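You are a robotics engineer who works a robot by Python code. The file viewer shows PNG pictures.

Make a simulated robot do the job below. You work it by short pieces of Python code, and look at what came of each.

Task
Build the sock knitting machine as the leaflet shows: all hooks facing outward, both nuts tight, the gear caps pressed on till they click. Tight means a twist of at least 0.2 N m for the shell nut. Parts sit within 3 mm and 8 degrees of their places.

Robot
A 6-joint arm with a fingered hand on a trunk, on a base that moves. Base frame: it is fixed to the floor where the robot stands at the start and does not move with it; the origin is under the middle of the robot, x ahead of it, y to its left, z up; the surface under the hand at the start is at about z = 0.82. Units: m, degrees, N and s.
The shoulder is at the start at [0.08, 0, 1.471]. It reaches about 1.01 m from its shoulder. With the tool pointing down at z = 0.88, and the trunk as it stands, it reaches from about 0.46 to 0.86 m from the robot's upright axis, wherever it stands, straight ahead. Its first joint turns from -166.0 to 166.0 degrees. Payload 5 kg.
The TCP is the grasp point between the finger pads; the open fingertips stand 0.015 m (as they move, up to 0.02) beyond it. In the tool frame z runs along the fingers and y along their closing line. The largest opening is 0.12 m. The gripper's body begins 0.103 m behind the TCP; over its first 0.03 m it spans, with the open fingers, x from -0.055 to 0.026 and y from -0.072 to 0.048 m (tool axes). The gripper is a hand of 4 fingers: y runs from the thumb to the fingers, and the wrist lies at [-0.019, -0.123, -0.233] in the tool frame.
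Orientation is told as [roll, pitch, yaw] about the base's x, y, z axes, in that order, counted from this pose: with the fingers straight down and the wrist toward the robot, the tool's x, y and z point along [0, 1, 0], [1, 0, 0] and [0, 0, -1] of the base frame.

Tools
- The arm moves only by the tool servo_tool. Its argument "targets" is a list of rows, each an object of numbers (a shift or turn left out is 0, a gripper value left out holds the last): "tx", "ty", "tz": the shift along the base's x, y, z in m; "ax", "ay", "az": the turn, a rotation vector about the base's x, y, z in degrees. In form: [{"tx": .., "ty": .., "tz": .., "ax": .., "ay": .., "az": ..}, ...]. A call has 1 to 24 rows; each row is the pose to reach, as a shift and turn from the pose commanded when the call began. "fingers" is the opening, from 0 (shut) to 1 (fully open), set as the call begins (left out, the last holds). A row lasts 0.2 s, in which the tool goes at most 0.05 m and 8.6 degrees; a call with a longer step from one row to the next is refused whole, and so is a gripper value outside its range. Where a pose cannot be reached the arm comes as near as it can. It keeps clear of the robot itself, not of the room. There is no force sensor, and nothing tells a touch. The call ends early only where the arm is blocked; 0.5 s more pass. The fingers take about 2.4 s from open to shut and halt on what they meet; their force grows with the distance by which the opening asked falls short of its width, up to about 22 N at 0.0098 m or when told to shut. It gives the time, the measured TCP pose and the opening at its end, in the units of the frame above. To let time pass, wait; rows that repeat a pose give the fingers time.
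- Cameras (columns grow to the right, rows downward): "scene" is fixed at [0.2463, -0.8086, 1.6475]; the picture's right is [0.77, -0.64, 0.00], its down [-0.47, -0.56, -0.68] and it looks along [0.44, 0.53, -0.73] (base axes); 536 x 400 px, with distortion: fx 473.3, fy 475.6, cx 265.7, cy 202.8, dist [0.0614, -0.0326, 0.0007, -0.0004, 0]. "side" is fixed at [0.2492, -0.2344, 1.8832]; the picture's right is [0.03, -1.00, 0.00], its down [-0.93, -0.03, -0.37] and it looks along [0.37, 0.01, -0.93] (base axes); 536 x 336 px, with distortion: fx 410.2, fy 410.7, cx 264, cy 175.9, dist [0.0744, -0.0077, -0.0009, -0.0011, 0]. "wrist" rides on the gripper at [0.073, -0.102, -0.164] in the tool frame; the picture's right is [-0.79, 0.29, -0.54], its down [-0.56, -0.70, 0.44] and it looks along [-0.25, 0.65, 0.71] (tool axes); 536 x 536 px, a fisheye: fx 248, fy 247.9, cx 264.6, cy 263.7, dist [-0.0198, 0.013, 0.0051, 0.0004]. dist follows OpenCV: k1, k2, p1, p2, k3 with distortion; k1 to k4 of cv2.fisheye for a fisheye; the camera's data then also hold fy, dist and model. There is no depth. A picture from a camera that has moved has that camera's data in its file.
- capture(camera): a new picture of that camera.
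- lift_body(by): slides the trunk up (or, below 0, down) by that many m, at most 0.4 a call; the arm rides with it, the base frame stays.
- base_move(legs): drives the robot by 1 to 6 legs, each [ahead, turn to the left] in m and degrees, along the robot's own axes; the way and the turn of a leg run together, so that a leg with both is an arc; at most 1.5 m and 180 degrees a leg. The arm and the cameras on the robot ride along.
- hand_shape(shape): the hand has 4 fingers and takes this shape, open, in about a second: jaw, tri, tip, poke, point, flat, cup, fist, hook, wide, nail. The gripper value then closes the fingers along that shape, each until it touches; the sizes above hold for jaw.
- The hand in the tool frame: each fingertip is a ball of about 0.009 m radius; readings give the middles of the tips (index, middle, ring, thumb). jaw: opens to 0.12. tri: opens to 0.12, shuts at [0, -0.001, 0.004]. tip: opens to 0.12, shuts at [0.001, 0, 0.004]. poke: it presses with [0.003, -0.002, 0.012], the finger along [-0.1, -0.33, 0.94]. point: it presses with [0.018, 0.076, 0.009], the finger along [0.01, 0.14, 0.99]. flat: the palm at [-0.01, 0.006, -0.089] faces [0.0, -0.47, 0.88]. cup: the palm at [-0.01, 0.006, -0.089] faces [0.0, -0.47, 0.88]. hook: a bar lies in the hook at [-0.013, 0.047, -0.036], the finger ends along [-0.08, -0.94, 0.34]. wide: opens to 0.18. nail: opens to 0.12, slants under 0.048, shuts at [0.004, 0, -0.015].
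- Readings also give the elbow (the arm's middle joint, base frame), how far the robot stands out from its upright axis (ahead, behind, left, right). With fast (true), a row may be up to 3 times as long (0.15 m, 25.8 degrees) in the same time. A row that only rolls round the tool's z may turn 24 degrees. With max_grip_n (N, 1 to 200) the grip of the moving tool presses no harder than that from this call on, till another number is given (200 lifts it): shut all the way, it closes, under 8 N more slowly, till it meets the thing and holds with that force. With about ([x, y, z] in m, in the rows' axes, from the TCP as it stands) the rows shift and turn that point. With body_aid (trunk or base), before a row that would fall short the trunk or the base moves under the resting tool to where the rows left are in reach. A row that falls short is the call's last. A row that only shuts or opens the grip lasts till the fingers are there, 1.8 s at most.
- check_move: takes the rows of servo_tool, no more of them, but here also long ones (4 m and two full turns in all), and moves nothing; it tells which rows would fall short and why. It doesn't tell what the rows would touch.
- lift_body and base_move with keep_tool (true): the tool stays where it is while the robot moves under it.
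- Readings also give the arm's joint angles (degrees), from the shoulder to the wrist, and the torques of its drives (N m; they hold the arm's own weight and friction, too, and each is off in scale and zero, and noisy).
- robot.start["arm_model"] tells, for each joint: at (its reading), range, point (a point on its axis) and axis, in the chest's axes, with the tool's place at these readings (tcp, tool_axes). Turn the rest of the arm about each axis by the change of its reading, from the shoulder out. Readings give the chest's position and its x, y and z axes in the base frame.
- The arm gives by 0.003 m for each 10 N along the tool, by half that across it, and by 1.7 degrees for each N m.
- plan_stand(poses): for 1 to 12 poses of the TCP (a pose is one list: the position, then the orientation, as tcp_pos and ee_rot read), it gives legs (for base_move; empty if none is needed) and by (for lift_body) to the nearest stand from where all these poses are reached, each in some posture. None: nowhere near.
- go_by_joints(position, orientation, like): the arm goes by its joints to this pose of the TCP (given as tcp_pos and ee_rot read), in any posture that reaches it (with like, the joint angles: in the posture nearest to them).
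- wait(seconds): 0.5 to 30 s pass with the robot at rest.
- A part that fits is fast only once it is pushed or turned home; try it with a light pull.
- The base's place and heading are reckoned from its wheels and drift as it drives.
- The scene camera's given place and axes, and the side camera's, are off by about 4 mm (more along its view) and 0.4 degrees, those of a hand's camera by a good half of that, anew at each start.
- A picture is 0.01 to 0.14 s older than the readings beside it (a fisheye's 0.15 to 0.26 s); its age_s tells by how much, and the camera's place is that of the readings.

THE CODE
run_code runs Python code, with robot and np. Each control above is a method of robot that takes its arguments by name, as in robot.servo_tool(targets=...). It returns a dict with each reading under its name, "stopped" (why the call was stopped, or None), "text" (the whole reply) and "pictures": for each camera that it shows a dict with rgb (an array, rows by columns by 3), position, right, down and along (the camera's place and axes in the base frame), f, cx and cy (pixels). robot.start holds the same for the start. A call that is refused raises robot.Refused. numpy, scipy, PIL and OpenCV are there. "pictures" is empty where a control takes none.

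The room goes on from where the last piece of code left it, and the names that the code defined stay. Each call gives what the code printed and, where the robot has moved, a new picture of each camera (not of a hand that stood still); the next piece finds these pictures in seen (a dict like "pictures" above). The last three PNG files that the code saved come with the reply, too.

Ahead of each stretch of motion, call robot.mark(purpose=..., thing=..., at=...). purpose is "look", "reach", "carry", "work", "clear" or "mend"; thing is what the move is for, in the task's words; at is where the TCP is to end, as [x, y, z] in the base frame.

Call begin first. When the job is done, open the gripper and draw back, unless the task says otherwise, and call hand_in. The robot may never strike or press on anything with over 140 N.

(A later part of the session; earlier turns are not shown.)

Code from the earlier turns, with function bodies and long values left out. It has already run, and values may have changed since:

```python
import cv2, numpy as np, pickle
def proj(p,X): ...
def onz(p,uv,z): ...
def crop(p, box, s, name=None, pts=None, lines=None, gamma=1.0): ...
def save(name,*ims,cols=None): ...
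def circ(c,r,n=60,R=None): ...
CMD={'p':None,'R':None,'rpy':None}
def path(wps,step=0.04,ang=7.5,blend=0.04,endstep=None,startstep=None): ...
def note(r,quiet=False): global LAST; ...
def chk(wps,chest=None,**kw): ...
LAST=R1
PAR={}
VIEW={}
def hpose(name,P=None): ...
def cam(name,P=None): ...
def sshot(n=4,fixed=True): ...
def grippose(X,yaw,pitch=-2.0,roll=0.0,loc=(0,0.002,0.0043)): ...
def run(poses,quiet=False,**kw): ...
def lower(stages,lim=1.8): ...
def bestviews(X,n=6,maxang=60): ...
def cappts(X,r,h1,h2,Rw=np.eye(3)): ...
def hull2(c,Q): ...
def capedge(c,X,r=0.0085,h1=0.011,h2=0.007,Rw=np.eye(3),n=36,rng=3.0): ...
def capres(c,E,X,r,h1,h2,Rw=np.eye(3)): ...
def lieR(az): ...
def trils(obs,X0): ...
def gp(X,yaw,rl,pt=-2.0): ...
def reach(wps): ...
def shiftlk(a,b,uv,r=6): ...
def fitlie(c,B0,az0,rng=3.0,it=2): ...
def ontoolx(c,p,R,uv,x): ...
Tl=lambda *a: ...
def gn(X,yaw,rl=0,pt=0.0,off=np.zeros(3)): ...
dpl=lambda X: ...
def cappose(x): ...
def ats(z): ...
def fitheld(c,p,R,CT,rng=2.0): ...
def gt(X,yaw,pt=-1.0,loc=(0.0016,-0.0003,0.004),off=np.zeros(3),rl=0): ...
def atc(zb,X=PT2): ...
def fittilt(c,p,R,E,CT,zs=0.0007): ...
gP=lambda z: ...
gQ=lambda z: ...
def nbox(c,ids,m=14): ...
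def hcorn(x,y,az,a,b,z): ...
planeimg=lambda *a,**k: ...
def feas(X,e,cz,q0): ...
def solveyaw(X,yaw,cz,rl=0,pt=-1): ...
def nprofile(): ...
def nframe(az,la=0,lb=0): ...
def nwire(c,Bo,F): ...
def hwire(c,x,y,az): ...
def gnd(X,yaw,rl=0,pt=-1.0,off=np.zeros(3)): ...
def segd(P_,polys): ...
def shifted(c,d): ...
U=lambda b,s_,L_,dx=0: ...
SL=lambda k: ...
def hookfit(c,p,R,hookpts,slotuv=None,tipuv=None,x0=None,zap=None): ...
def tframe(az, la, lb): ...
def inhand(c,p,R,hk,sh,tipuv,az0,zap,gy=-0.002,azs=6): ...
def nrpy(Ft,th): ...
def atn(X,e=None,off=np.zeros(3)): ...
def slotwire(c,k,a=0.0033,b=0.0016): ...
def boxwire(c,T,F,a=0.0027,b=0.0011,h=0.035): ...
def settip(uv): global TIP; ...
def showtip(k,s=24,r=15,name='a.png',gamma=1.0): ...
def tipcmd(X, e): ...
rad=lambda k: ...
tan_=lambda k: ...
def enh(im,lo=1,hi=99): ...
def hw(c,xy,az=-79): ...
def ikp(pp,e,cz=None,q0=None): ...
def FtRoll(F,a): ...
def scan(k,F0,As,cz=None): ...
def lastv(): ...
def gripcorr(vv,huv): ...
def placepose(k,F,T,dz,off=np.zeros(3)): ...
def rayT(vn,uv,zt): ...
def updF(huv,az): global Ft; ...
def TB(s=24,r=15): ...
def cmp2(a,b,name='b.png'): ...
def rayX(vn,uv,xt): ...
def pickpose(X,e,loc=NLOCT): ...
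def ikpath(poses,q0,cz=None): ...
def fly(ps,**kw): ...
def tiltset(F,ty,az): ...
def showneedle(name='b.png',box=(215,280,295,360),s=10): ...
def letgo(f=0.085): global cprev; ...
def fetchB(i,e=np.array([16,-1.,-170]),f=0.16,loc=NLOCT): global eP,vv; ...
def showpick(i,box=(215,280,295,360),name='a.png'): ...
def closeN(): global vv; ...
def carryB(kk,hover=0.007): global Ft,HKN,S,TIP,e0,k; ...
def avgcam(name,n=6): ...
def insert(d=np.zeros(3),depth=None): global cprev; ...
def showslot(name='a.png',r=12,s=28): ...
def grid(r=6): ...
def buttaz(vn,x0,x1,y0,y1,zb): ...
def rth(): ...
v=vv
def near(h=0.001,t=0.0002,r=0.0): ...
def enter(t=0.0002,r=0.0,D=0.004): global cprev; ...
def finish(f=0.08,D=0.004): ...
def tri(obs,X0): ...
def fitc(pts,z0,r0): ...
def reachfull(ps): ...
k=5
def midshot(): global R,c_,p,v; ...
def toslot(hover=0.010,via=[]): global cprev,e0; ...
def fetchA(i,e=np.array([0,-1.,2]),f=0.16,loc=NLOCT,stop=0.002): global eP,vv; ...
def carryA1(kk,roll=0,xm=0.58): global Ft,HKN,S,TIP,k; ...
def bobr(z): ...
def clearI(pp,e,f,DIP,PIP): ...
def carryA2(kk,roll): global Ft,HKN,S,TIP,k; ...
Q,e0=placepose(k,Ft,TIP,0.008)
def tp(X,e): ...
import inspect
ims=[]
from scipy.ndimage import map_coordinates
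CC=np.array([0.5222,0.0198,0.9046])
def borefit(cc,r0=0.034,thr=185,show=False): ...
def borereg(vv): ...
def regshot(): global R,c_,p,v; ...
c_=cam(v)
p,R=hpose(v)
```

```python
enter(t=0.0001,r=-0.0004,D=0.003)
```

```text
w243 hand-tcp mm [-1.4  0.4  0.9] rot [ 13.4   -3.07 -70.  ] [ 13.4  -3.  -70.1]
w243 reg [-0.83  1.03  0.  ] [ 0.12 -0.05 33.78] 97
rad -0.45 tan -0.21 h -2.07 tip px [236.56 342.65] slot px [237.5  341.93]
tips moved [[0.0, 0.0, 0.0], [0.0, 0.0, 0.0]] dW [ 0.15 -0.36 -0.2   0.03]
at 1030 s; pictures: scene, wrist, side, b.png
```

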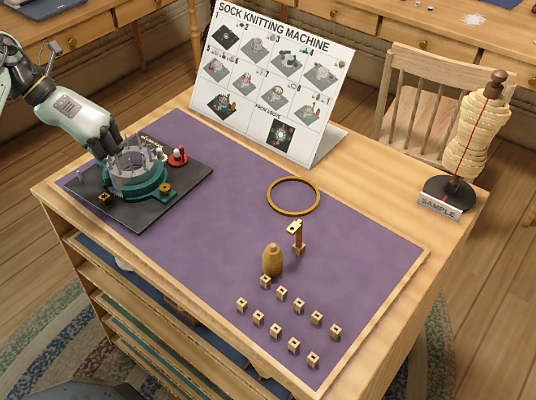

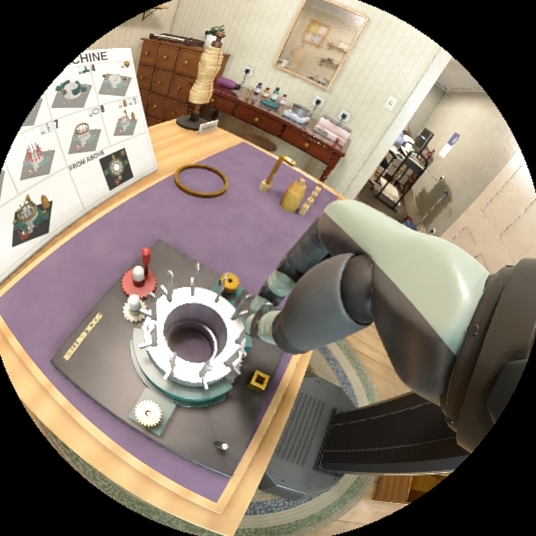

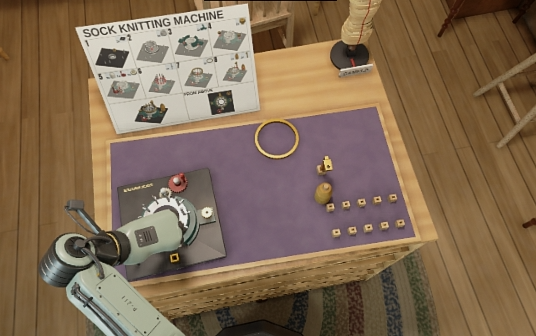

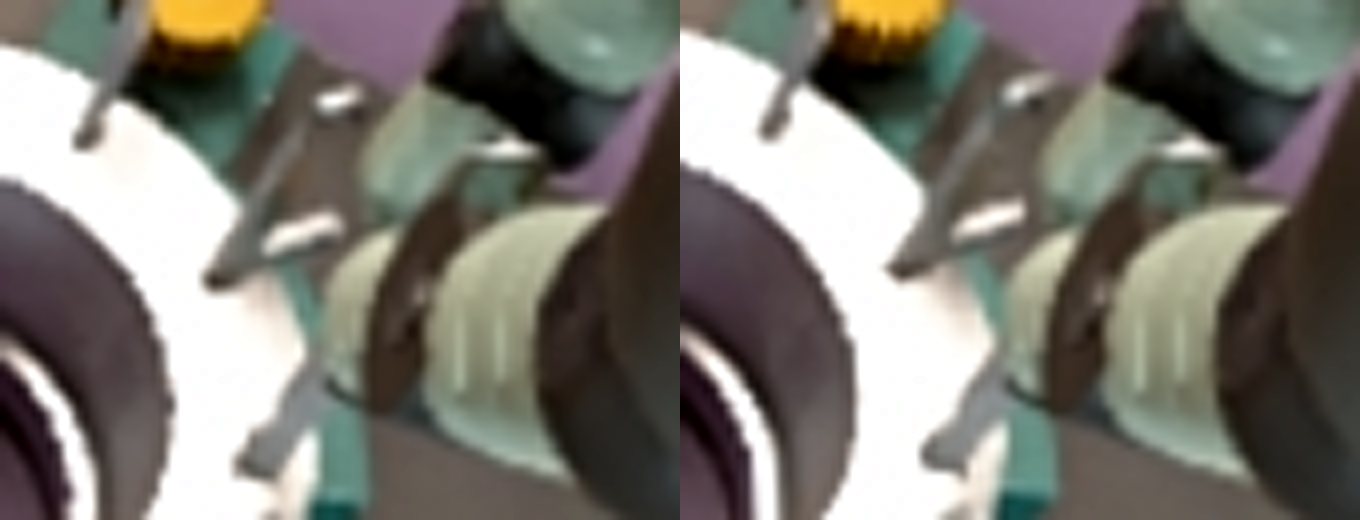

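```python
finish(f=0.07,D=0.0045)
```

```text
w244 hand-tcp mm [-0.4 -1.4  1.1] rot [ 13.34  -2.97 -69.97] [ 13.5  -3.  -70.1]
w244 reg [-0.24 -0.39  0.  ] [ 0.12 -0.05 33.92] 101
rad 0.08 tan 0.05 h -7.02 tip px [236.56 342.65] slot px [238.24 340.47]
dW [-0.04  0.07 -0.32 -0.04]
t 1033.0 stop None tcp [0.4809, -0.0059, 0.9685] [13.4, -3.0, -70.1] err mm [-0.  -0.3 -2.1] w 0.0093 q [-36.5, 0.9, 0.0, 102.3, -43.4, -108.5, 111.0] tq [0.15, 12.5, -0.43, 9.57, -0.92, -0.09, 0.01] chest z 1.551
  TEXT: ["joints allow a turn about the tool's z of: [10.0, -60.0]"]
w245 hand-tcp mm [-0.   0.7  0.8] rot [ 13.46  -3.   -69.96] [ 13.5  -3.  -70.1]
w245 reg [-0.5   0.27  0.  ] [ 0.12 -0.05 33.72] 103
at 1033 s; pictures: scene, wrist, side, b.png
```

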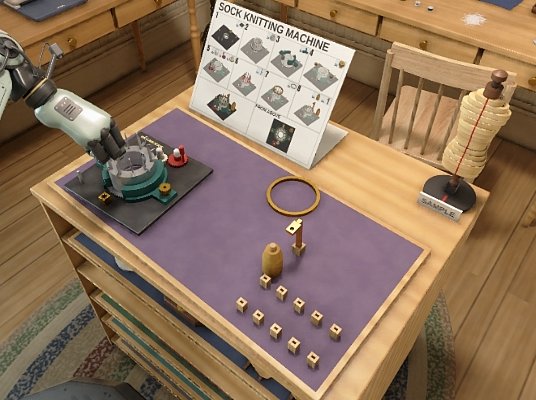

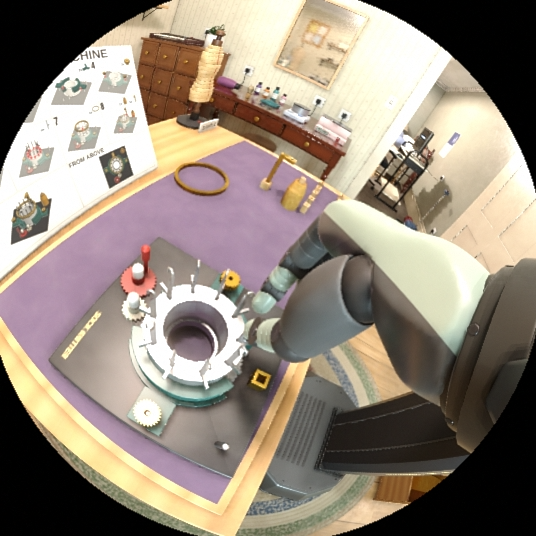

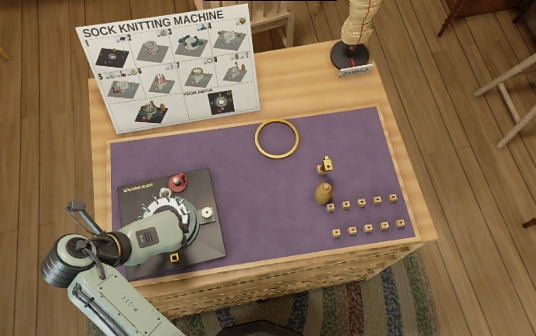

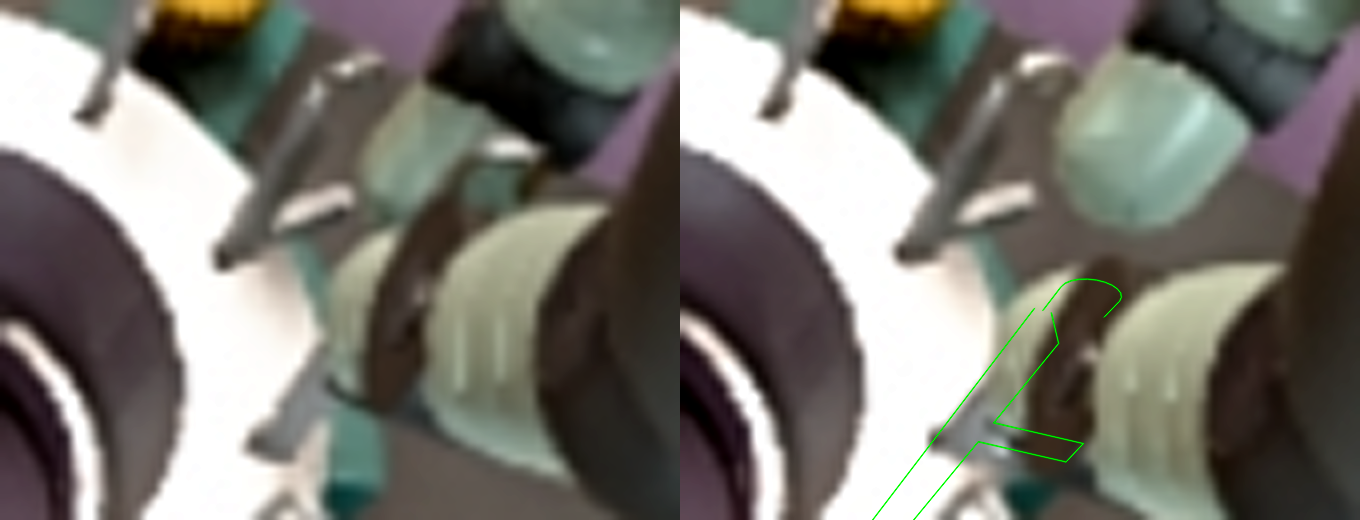

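```python
RC=np.array([0.7846,-0.2518,0.840])
L=[]
for vv in VIEW:
    if vv[0]=='w' and vv[1:].isdigit():
        try:
            cc=cam(vv); d=np.linalg.norm(np.array(cc['position'])-RC); u=proj(cc,RC[None])[0]
            if 30<u[0]<500 and 30<u[1]<500: L.append((round(d,3),vv,u.round().tolist(),np.round(cc['position'],3).tolist()))
        except Exception as ex: pass
L.sort(); 
for l in L[:25]: print(l)
```

```text
(np.float64(0.187), 'w39', [66.0, 310.0], [0.746, -0.303, 1.016])
(np.float64(0.187), 'w42', [56.0, 313.0], [0.752, -0.309, 1.015])
(np.float64(0.21), 'w38', [69.0, 319.0], [0.746, -0.304, 1.04])
(np.float64(0.213), 'w43', [67.0, 326.0], [0.751, -0.305, 1.044])
(np.float64(0.216), 'w40', [71.0, 321.0], [0.746, -0.304, 1.046])
(np.float64(0.216), 'w41', [71.0, 321.0], [0.746, -0.304, 1.046])
(np.float64(0.258), 'w3', [42.0, 214.0], [0.663, -0.362, 1.039])
(np.float64(0.282), 'w4', [46.0, 233.0], [0.664, -0.363, 1.069])
(np.float64(0.327), 'w97', [287.0, 256.0], [0.738, -0.002, 1.045])
(np.float64(0.328), 'w98', [288.0, 256.0], [0.738, 0.0, 1.044])
(np.float64(0.34), 'w96', [279.0, 263.0], [0.738, -0.0, 1.064])
(np.float64(0.342), 'w2', [54.0, 265.0], [0.67, -0.366, 1.141])
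(np.float64(0.362), 'w99', [267.0, 272.0], [0.737, 0.001, 1.094])
(np.float64(0.388), 'w32', [373.0, 318.0], [0.519, -0.071, 1.057])
(np.float64(0.389), 'w30', [231.0, 168.0], [0.669, 0.051, 1.055])
(np.float64(0.394), 'w31', [362.0, 323.0], [0.515, -0.055, 1.05])
(np.float64(0.396), 'w29', [396.0, 390.0], [0.63, 0.061, 1.027])
(np.float64(0.404), 'w213', [159.0, 141.0], [0.492, -0.412, 1.067])
(np.float64(0.416), 'w220', [137.0, 129.0], [0.499, -0.454, 1.066])
(np.float64(0.416), 'w238', [196.0, 193.0], [0.476, -0.376, 1.089])
(np.float64(0.431), 'w46', [391.0, 419.0], [0.425, -0.125, 1.039])
(np.float64(0.431), 'w52', [391.0, 420.0], [0.424, -0.124, 1.04])
(np.float64(0.432), 'w45', [390.0, 420.0], [0.425, -0.124, 1.042])
(np.float64(0.434), 'w231', [116.0, 120.0], [0.506, -0.496, 1.066])
(np.float64(0.438), 'w44', [384.0, 420.0], [0.424, -0.126, 1.054])
at 1033 s; pictures: none, as the robot has not moved
```

```python
def ringview(vv,C=RC,z0=0.8318,z1=0.840,ro=0.0627,ri=0.055,W_=700,lines=True,gamma=1.0):
    cc=cam(vv); Ls=[proj(cc,circ(np.r_[C[:2],z],r)) for z,r in ((z1,ro),(z1,ri),(z0,ro),(z0,ri))]
    a=np.vstack(Ls); lo=np.maximum(np.floor(a.min(0))-5,0).astype(int); hi=np.minimum(np.ceil(a.max(0))+5,535).astype(int)
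    s=max(1,int(W_/max(hi-lo)))
    return crop(cc,(lo[0],lo[1],hi[0],hi[1]),s,lines=Ls if lines else None,gamma=gamma)
save('a.png',ringview('w39',lines=False),ringview('w39'),ringview('w97',lines=False),ringview('w97'),cols=2)
save('b.png',ringview('w3',lines=False),ringview('w3'),ringview('w213',lines=False),ringview('w213'),cols=2)
```

```text
at 1033 s; pictures: a.png, b.png
```

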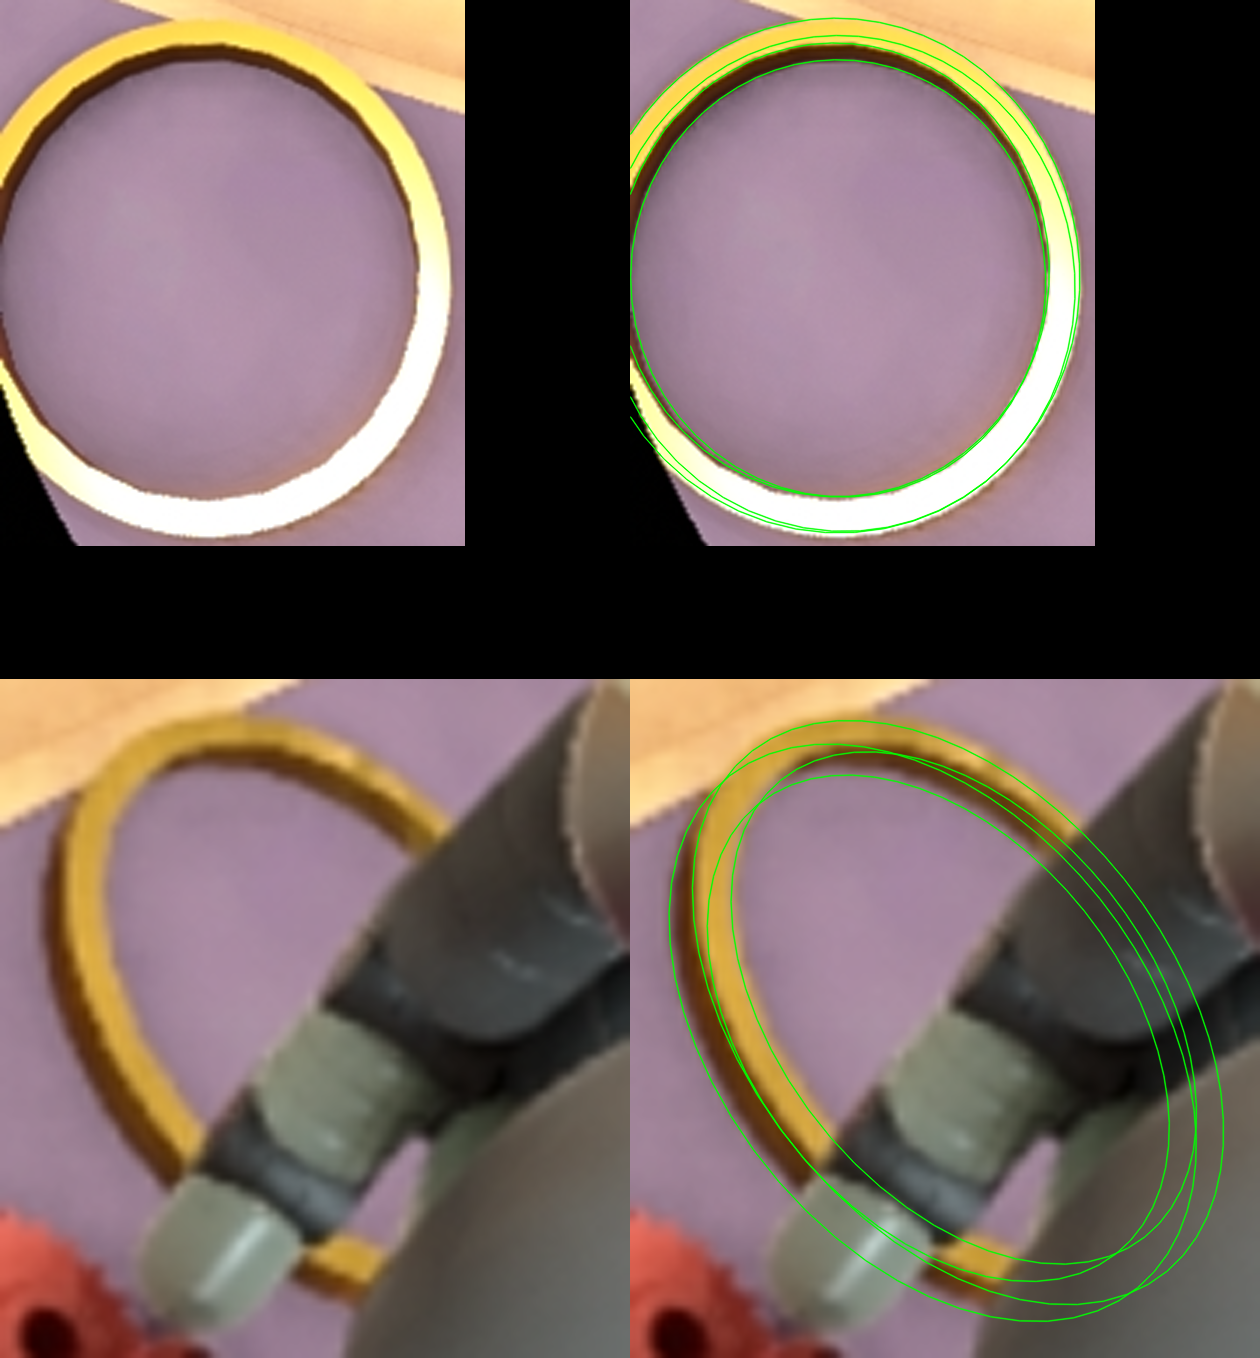

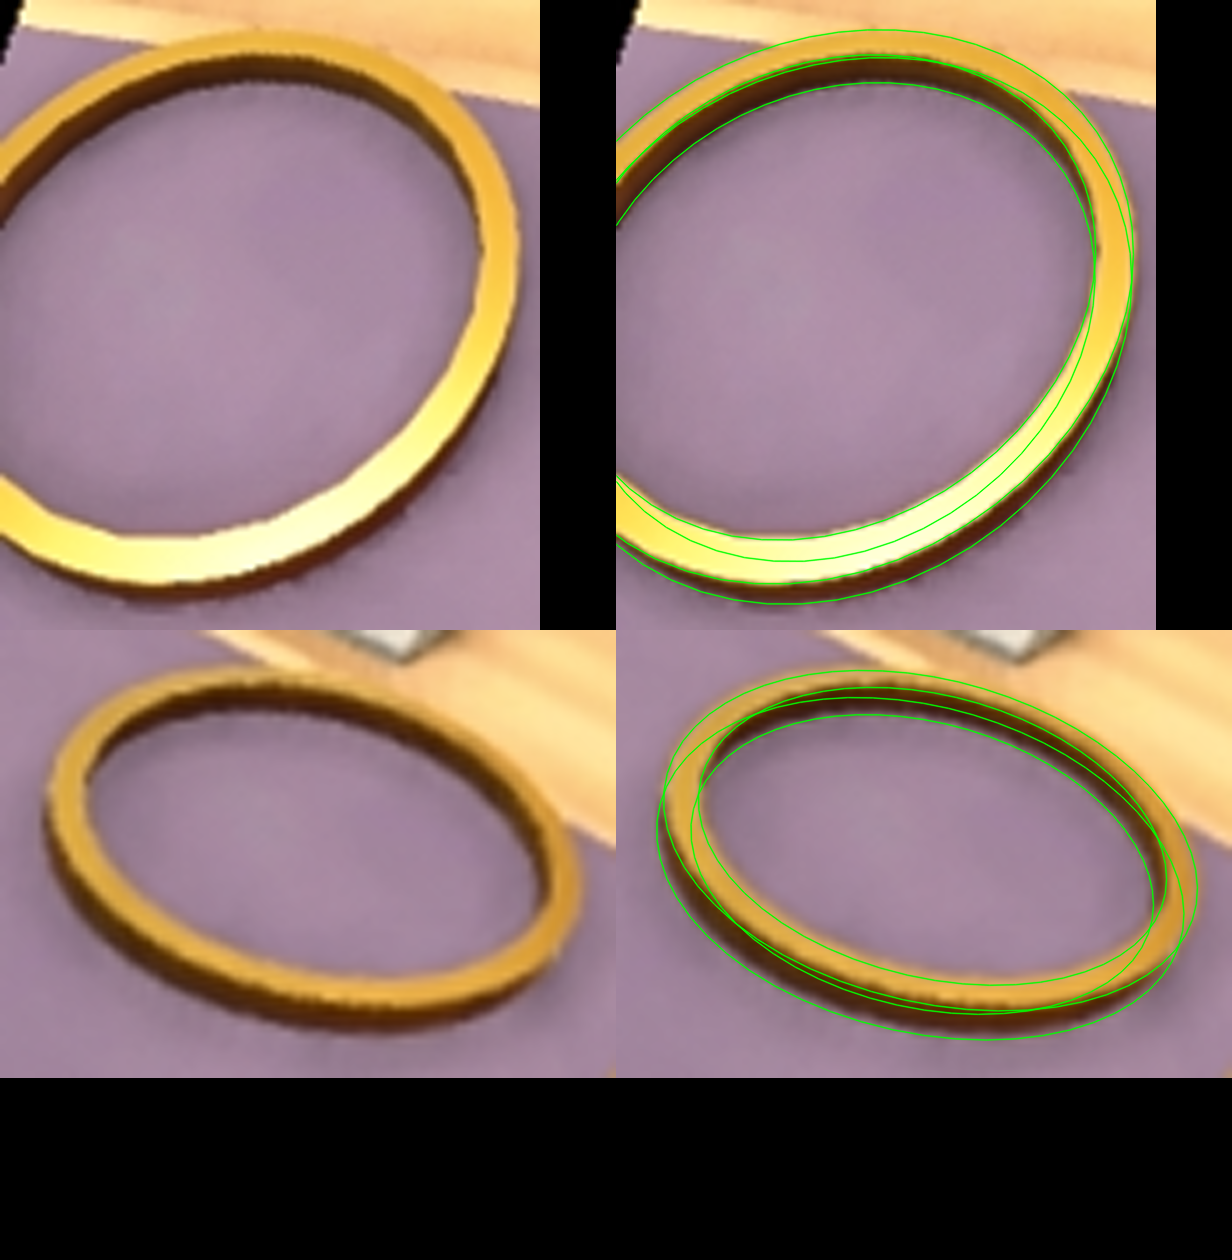

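```python
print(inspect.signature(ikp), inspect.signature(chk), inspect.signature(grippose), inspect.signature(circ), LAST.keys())
print(LAST['fingertips'])
P0=CMD['p'].copy()
for yaw in (-20,-5,10):
    ps=path([(P0+[0,0,0.028],e0),(np.array([0.52,-0.03,1.03]),np.array([8,0,-50.])),(np.array([0.70,-0.19,0.99]),np.array([0,0,yaw-5.])),(np.array([0.7846,-0.2518,0.90]),np.array([0,0,yaw])),(np.array([0.7846,-0.2518,0.845]),np.array([0,0,yaw]))])
    print(yaw,len(ps),reachfull(ps))
for cz in (1.551,1.50,1.45,1.40,1.35):
    print(cz,ikp(np.array([0.7846,-0.2518,0.845]),np.array([0,0,-5.]),cz,None) , ikp(np.array([0.5222,0.0198,1.0]),np.array([0,0,14.]),cz,None))
```

```text
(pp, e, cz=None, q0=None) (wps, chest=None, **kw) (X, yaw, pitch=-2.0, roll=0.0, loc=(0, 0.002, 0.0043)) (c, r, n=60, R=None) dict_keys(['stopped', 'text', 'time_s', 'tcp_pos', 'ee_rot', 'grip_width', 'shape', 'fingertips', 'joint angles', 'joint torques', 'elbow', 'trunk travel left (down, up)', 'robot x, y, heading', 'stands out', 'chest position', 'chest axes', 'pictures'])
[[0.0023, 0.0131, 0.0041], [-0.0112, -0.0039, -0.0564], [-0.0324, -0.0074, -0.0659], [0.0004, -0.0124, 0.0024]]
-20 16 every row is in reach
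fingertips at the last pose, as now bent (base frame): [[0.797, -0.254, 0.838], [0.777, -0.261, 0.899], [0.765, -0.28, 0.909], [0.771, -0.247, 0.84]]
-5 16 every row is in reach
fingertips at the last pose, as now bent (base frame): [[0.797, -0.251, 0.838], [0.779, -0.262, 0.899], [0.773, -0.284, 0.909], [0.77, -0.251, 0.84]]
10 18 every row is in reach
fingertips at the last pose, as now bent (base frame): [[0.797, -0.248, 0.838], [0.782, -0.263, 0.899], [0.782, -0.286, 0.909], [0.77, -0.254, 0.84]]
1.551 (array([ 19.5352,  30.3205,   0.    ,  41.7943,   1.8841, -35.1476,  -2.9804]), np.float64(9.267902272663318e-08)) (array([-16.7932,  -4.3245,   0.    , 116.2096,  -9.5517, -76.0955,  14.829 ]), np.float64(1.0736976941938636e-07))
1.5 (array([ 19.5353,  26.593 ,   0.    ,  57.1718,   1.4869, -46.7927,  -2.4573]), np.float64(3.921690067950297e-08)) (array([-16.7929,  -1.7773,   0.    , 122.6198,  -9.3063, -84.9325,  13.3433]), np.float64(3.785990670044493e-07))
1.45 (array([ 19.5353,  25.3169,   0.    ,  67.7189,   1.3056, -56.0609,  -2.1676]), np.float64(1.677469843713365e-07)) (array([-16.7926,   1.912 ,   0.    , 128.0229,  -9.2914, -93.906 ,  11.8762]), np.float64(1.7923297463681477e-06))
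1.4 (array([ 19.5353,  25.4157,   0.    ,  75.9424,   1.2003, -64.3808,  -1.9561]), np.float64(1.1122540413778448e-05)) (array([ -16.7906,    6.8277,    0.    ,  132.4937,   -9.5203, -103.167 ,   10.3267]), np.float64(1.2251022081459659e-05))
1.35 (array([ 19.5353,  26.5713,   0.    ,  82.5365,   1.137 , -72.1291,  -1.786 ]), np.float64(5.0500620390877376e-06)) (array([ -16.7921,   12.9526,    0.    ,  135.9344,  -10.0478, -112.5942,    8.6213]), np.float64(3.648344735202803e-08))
at 1033 s; pictures: scene, wrist, side
```

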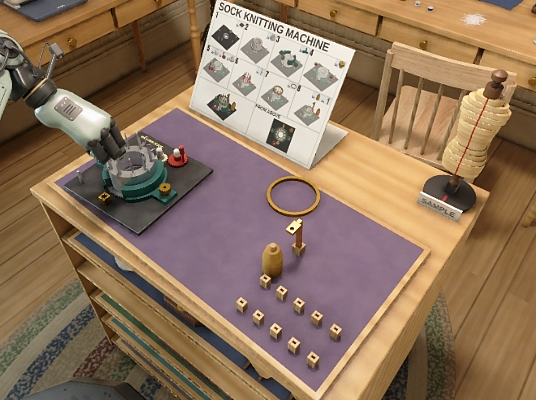

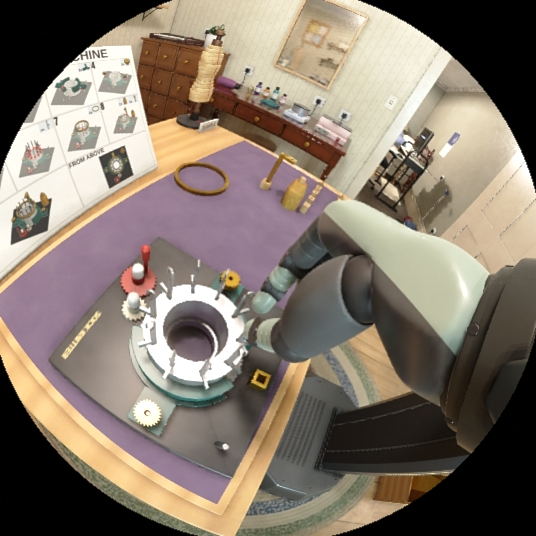

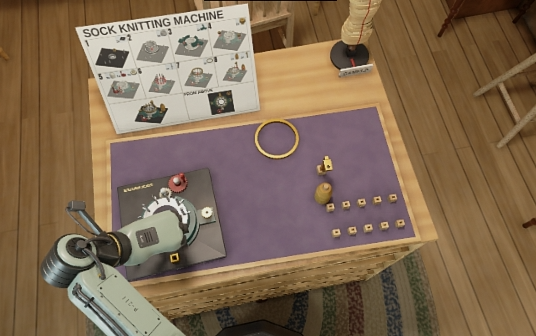

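```python
P0=CMD['p'].copy()
ps=path([(P0+[0,0,0.028],e0),(np.array([0.53,-0.04,1.025]),np.array([8,0,-50.])),(np.array([0.73,-0.22,0.95]),np.array([0,0,-8.]))],blend=0.02,startstep=0.012)
print(len(ps),reachfull(ps))
robot.mark(purpose='clear',thing='needle',at=np.round(ps[1][0],3).tolist())
run(ps[:2],quiet=True)
robot.mark(purpose='reach',thing='ring',at=[0.785,-0.252,0.845])
run(ps[2:])
r=robot.hand_shape(shape='wide'); note(r); print(r['fingertips'],r['grip_width'])
v=sshot(); c_=cam(v); p,R=hpose(v)
save('a.png',ringview(v,lines=False),ringview(v))
```

```text
13 every row is in reach
fingertips at the last pose, as now bent (base frame): [[0.743, -0.22, 0.943], [0.724, -0.23, 1.004], [0.717, -0.251, 1.014], [0.716, -0.218, 0.945]]
t 1037.1 stop None tcp [0.729, -0.221, 0.9497] [-0.2, -0.1, -8.0] err mm [-1.  -1.  -0.3] w 0.0093 q [16.0, 16.0, 0.0, 82.5, -3.4, -61.5, 5.3] tq [-0.29, 21.1, -0.18, 11.51, 0.06, 1.26, 0.1] chest z 1.5517
  TEXT: ["joints allow a turn about the tool's z of: [100.0, -90.0]"]
t 1038.0 stop None tcp [0.7289, -0.2206, 0.9497] [-0.2, -0.2, -8.0] err mm [-1.1 -0.6 -0.3] w 0.1782 q [15.9, 15.9, 0.0, 82.6, -3.4, -61.4, 5.5] tq [0.08, 20.66, -0.19, 11.49, 0.06, 1.32, 0.09] chest z 1.5517
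[[0.0065, 0.0973, -0.0183], [-0.0153, 0.0968, -0.017], [-0.0365, 0.0936, -0.0188], [-0.0009, -0.099, -0.0186]] 0.1782
w246 hand-tcp mm [ 0.7 -0.6 -0.5] rot [-0.2  -0.06 -8.04] [-0.2 -0.2 -8.1]
at 1038 s; pictures: scene, wrist, side, a.png
```

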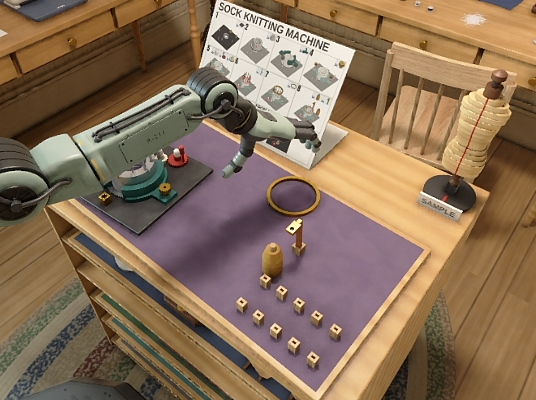

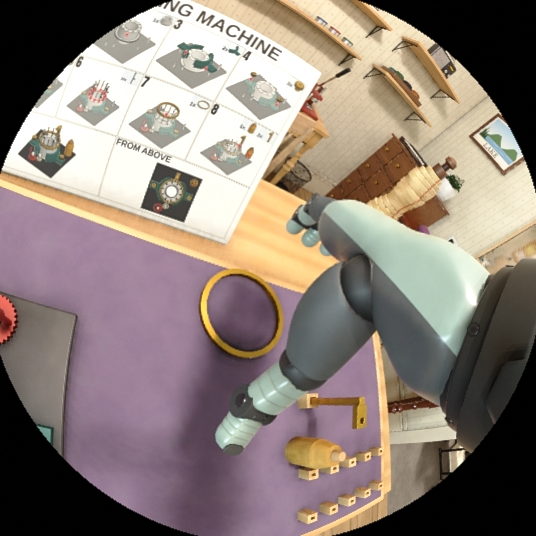

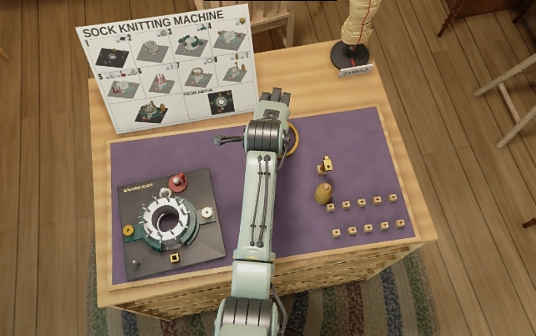

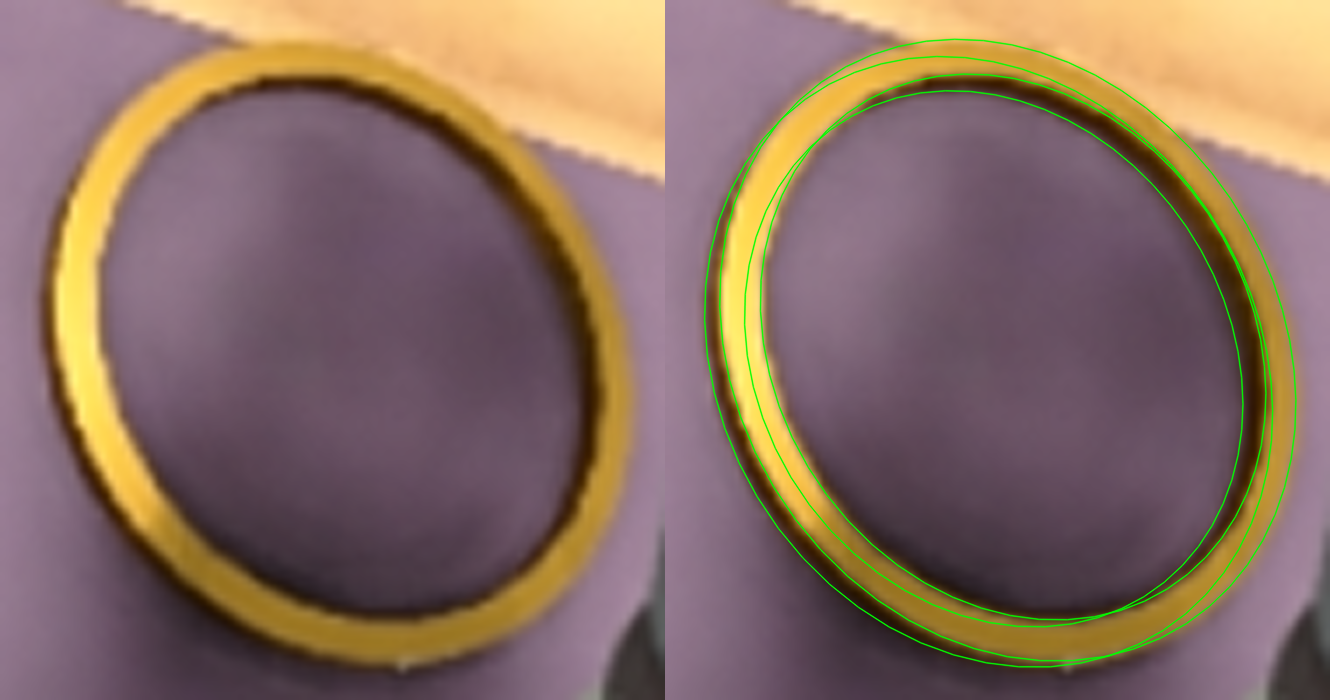

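```python
sd_=avgcam('side',6)
save('a.png',crop(sd_,(115,165,230,280),9))
save('b.png',crop(c_,(115,85,275,230),8))
save('c.png',crop(c_,(280,380,390,490),9))
```

```text
at 1038 s; pictures: a.png, b.png, c.png
```

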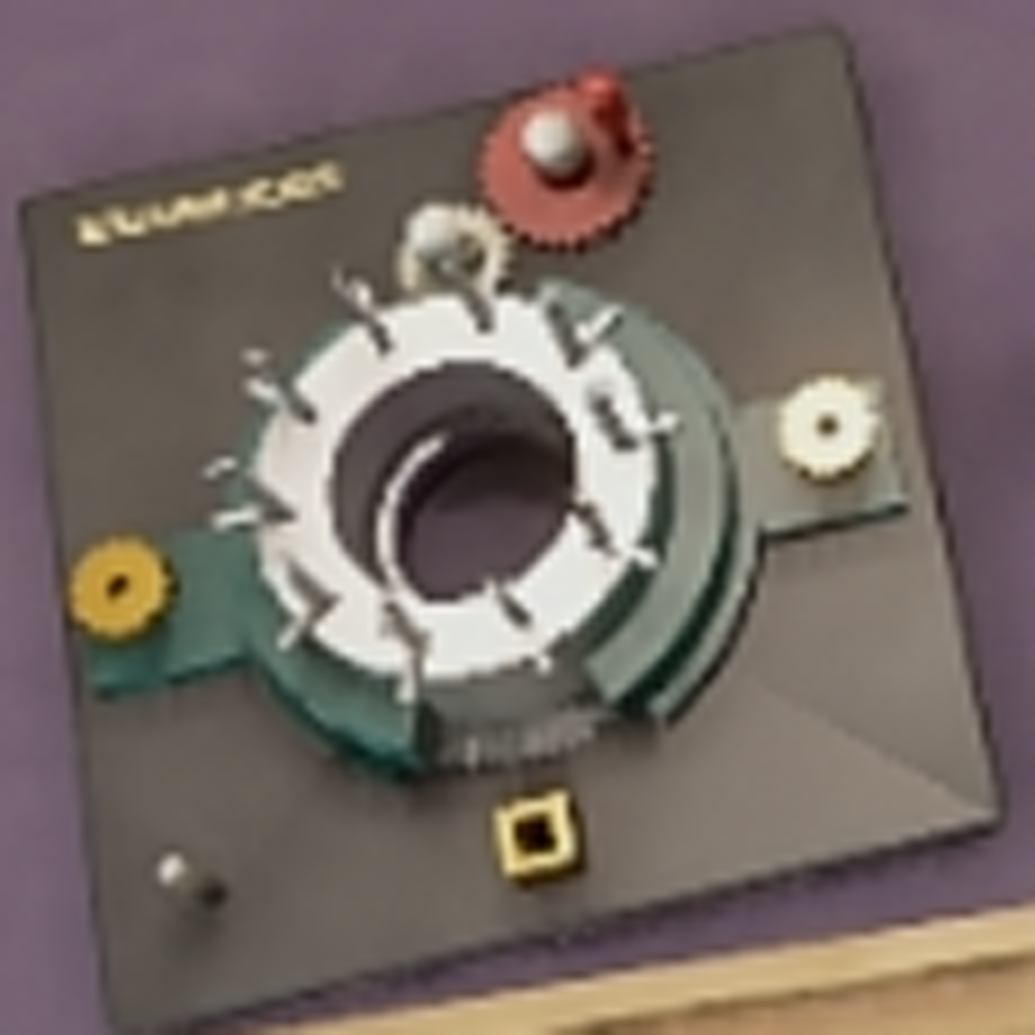

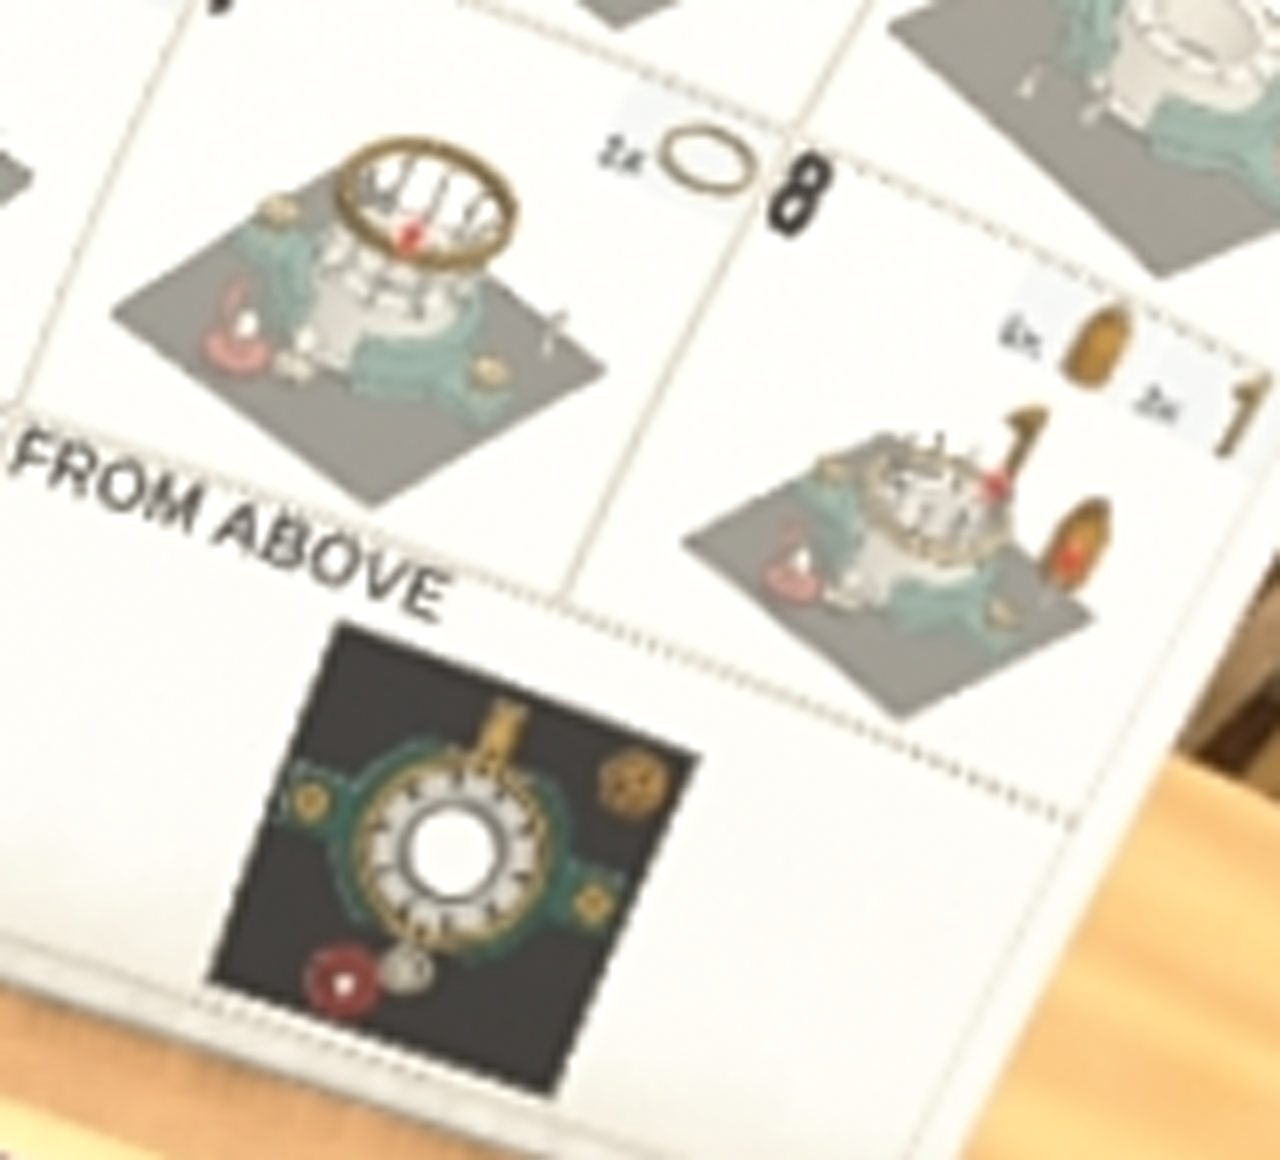

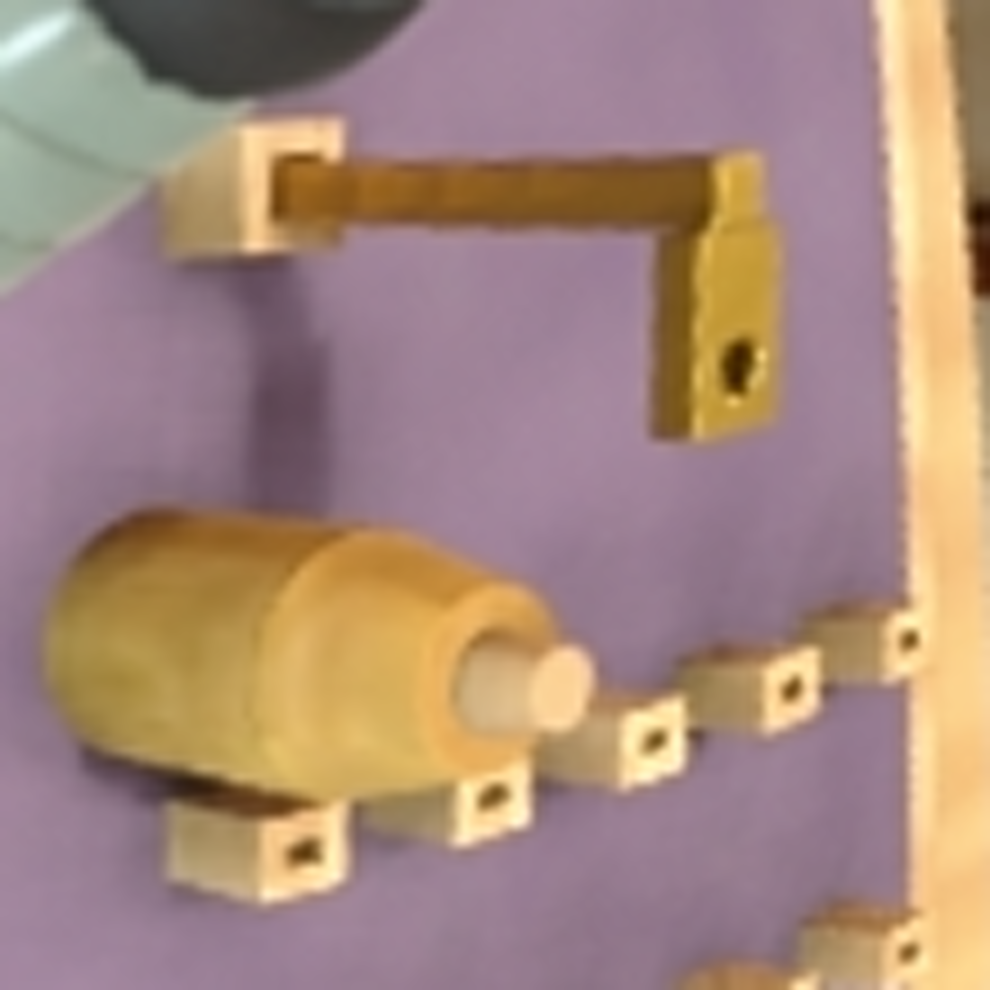

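```python
RC=np.array([0.7848,-0.2520,0.840]); er=np.array([0,0,-5.])
Q=pickpose(np.r_[RC[:2],0.8318+0.030],er,loc=np.array([-0.002,-0.0005,0.0]))[0]
ps=path([(Q+[-0.005,0.003,0.03],er),(Q,er)],blend=0.02,endstep=0.012); print(len(ps))
run(ps,fingers=0.76)
v=sshot(); c_=cam(v); p,R=hpose(v); print(LAST['fingertips'],LAST['grip_width'])
T_=p+np.array(LAST['fingertips'])@R.T; print((T_-np.r_[RC[:2],0.8318]).round(4), np.linalg.norm(T_[:,:2]-RC[:2],axis=1).round(4))
save('a.png',ringview(v,lines=False),ringview(v))
```

```text
5
t 1039.9 stop None tcp [0.7841, -0.2494, 0.8598] [-0.1, -0.2, -5.1] err mm [-1.4  0.7 -2. ] w 0.1425 q [19.2, 28.4, 0.0, 47.9, 1.2, -39.2, -2.1] tq [0.32, 25.98, -0.16, 10.99, 0.16, 1.32, 0.12] chest z 1.5517
  TEXT: ["joints allow a turn about the tool's z of: [50.0, -40.0]"]
w247 hand-tcp mm [ 0.4  0.3 -0.1] rot [-0.18 -0.05 -5.18] [-0.1 -0.3 -5.1]
[[0.0083, 0.0783, -0.002], [-0.015, 0.0769, 0.0004], [-0.0367, 0.0785, -0.004], [-0.0002, -0.0787, -0.0024]] 0.137
[[ 0.078   0.0038  0.0301]
 [ 0.0745 -0.0193  0.0278]
 [ 0.0742 -0.041   0.0322]
 [-0.0791  0.0094  0.03  ]] [0.0781 0.077  0.0848 0.0797]
at 1040 s; pictures: scene, wrist, side, a.png
```

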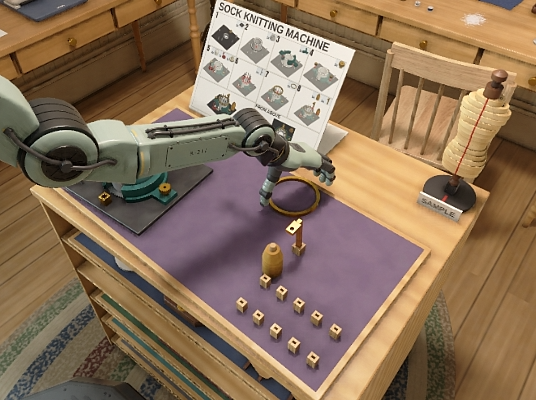

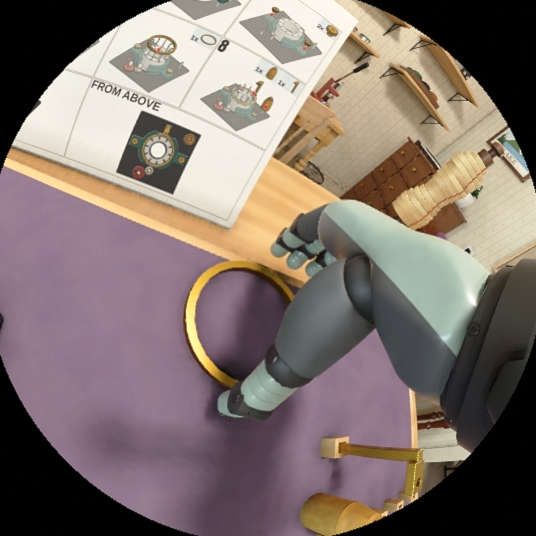

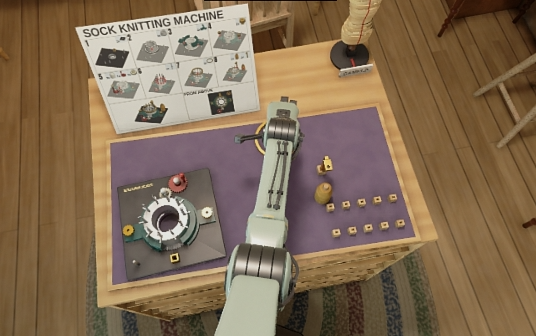

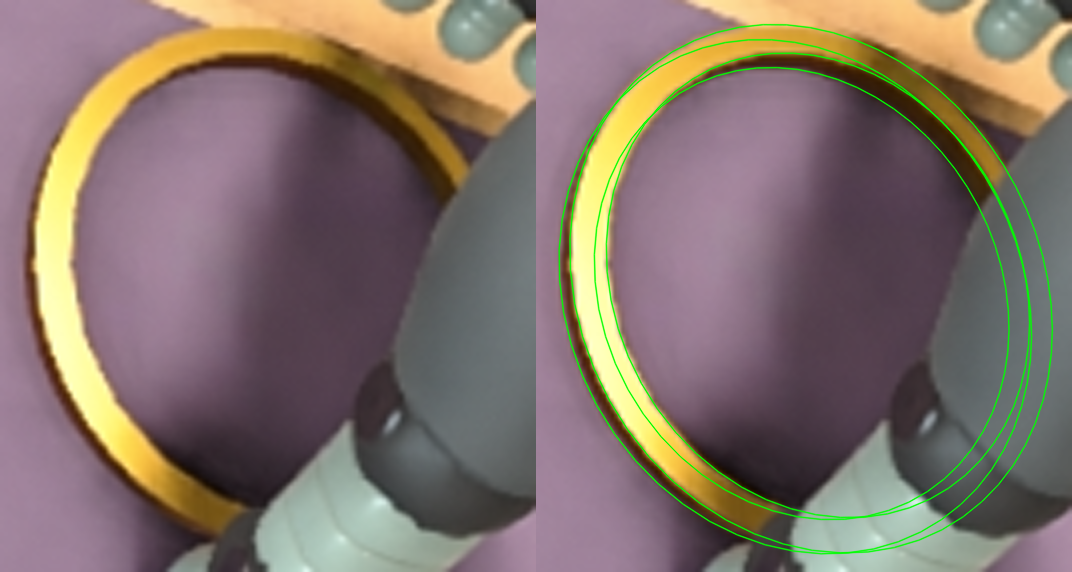

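```python
sc_=avgcam('scene',6)
def ballc(cc,X,r=0.009):
    a=np.array(cc['position'])-X; a/=np.linalg.norm(a); u=np.cross(a,[0,0,1.]); u/=np.linalg.norm(u); w=np.cross(a,u); t=np.linspace(0,2*np.pi,40)
    return proj(cc,X+r*(np.outer(np.cos(t),u)+np.outer(np.sin(t),w)))
save('a.png',crop(c_,(205,350,305,430),8,lines=[ballc(c_,T_[3])]),crop(c_,(260,195,340,285),8,lines=[ballc(c_,x) for x in T_[:3]]))
save('b.png',crop(sc_,(240,130,350,225),12,gamma=0.8))
e1=onz(c_,np.array([150,226.]),0.8318); e2=onz(c_,np.array([300,286.]),0.8318); print(e1,e2)
```

```text
[ 0.8249 -0.1288  0.8318] [ 0.8576 -0.3018  0.8318]
at 1040 s; pictures: a.png, b.png
```

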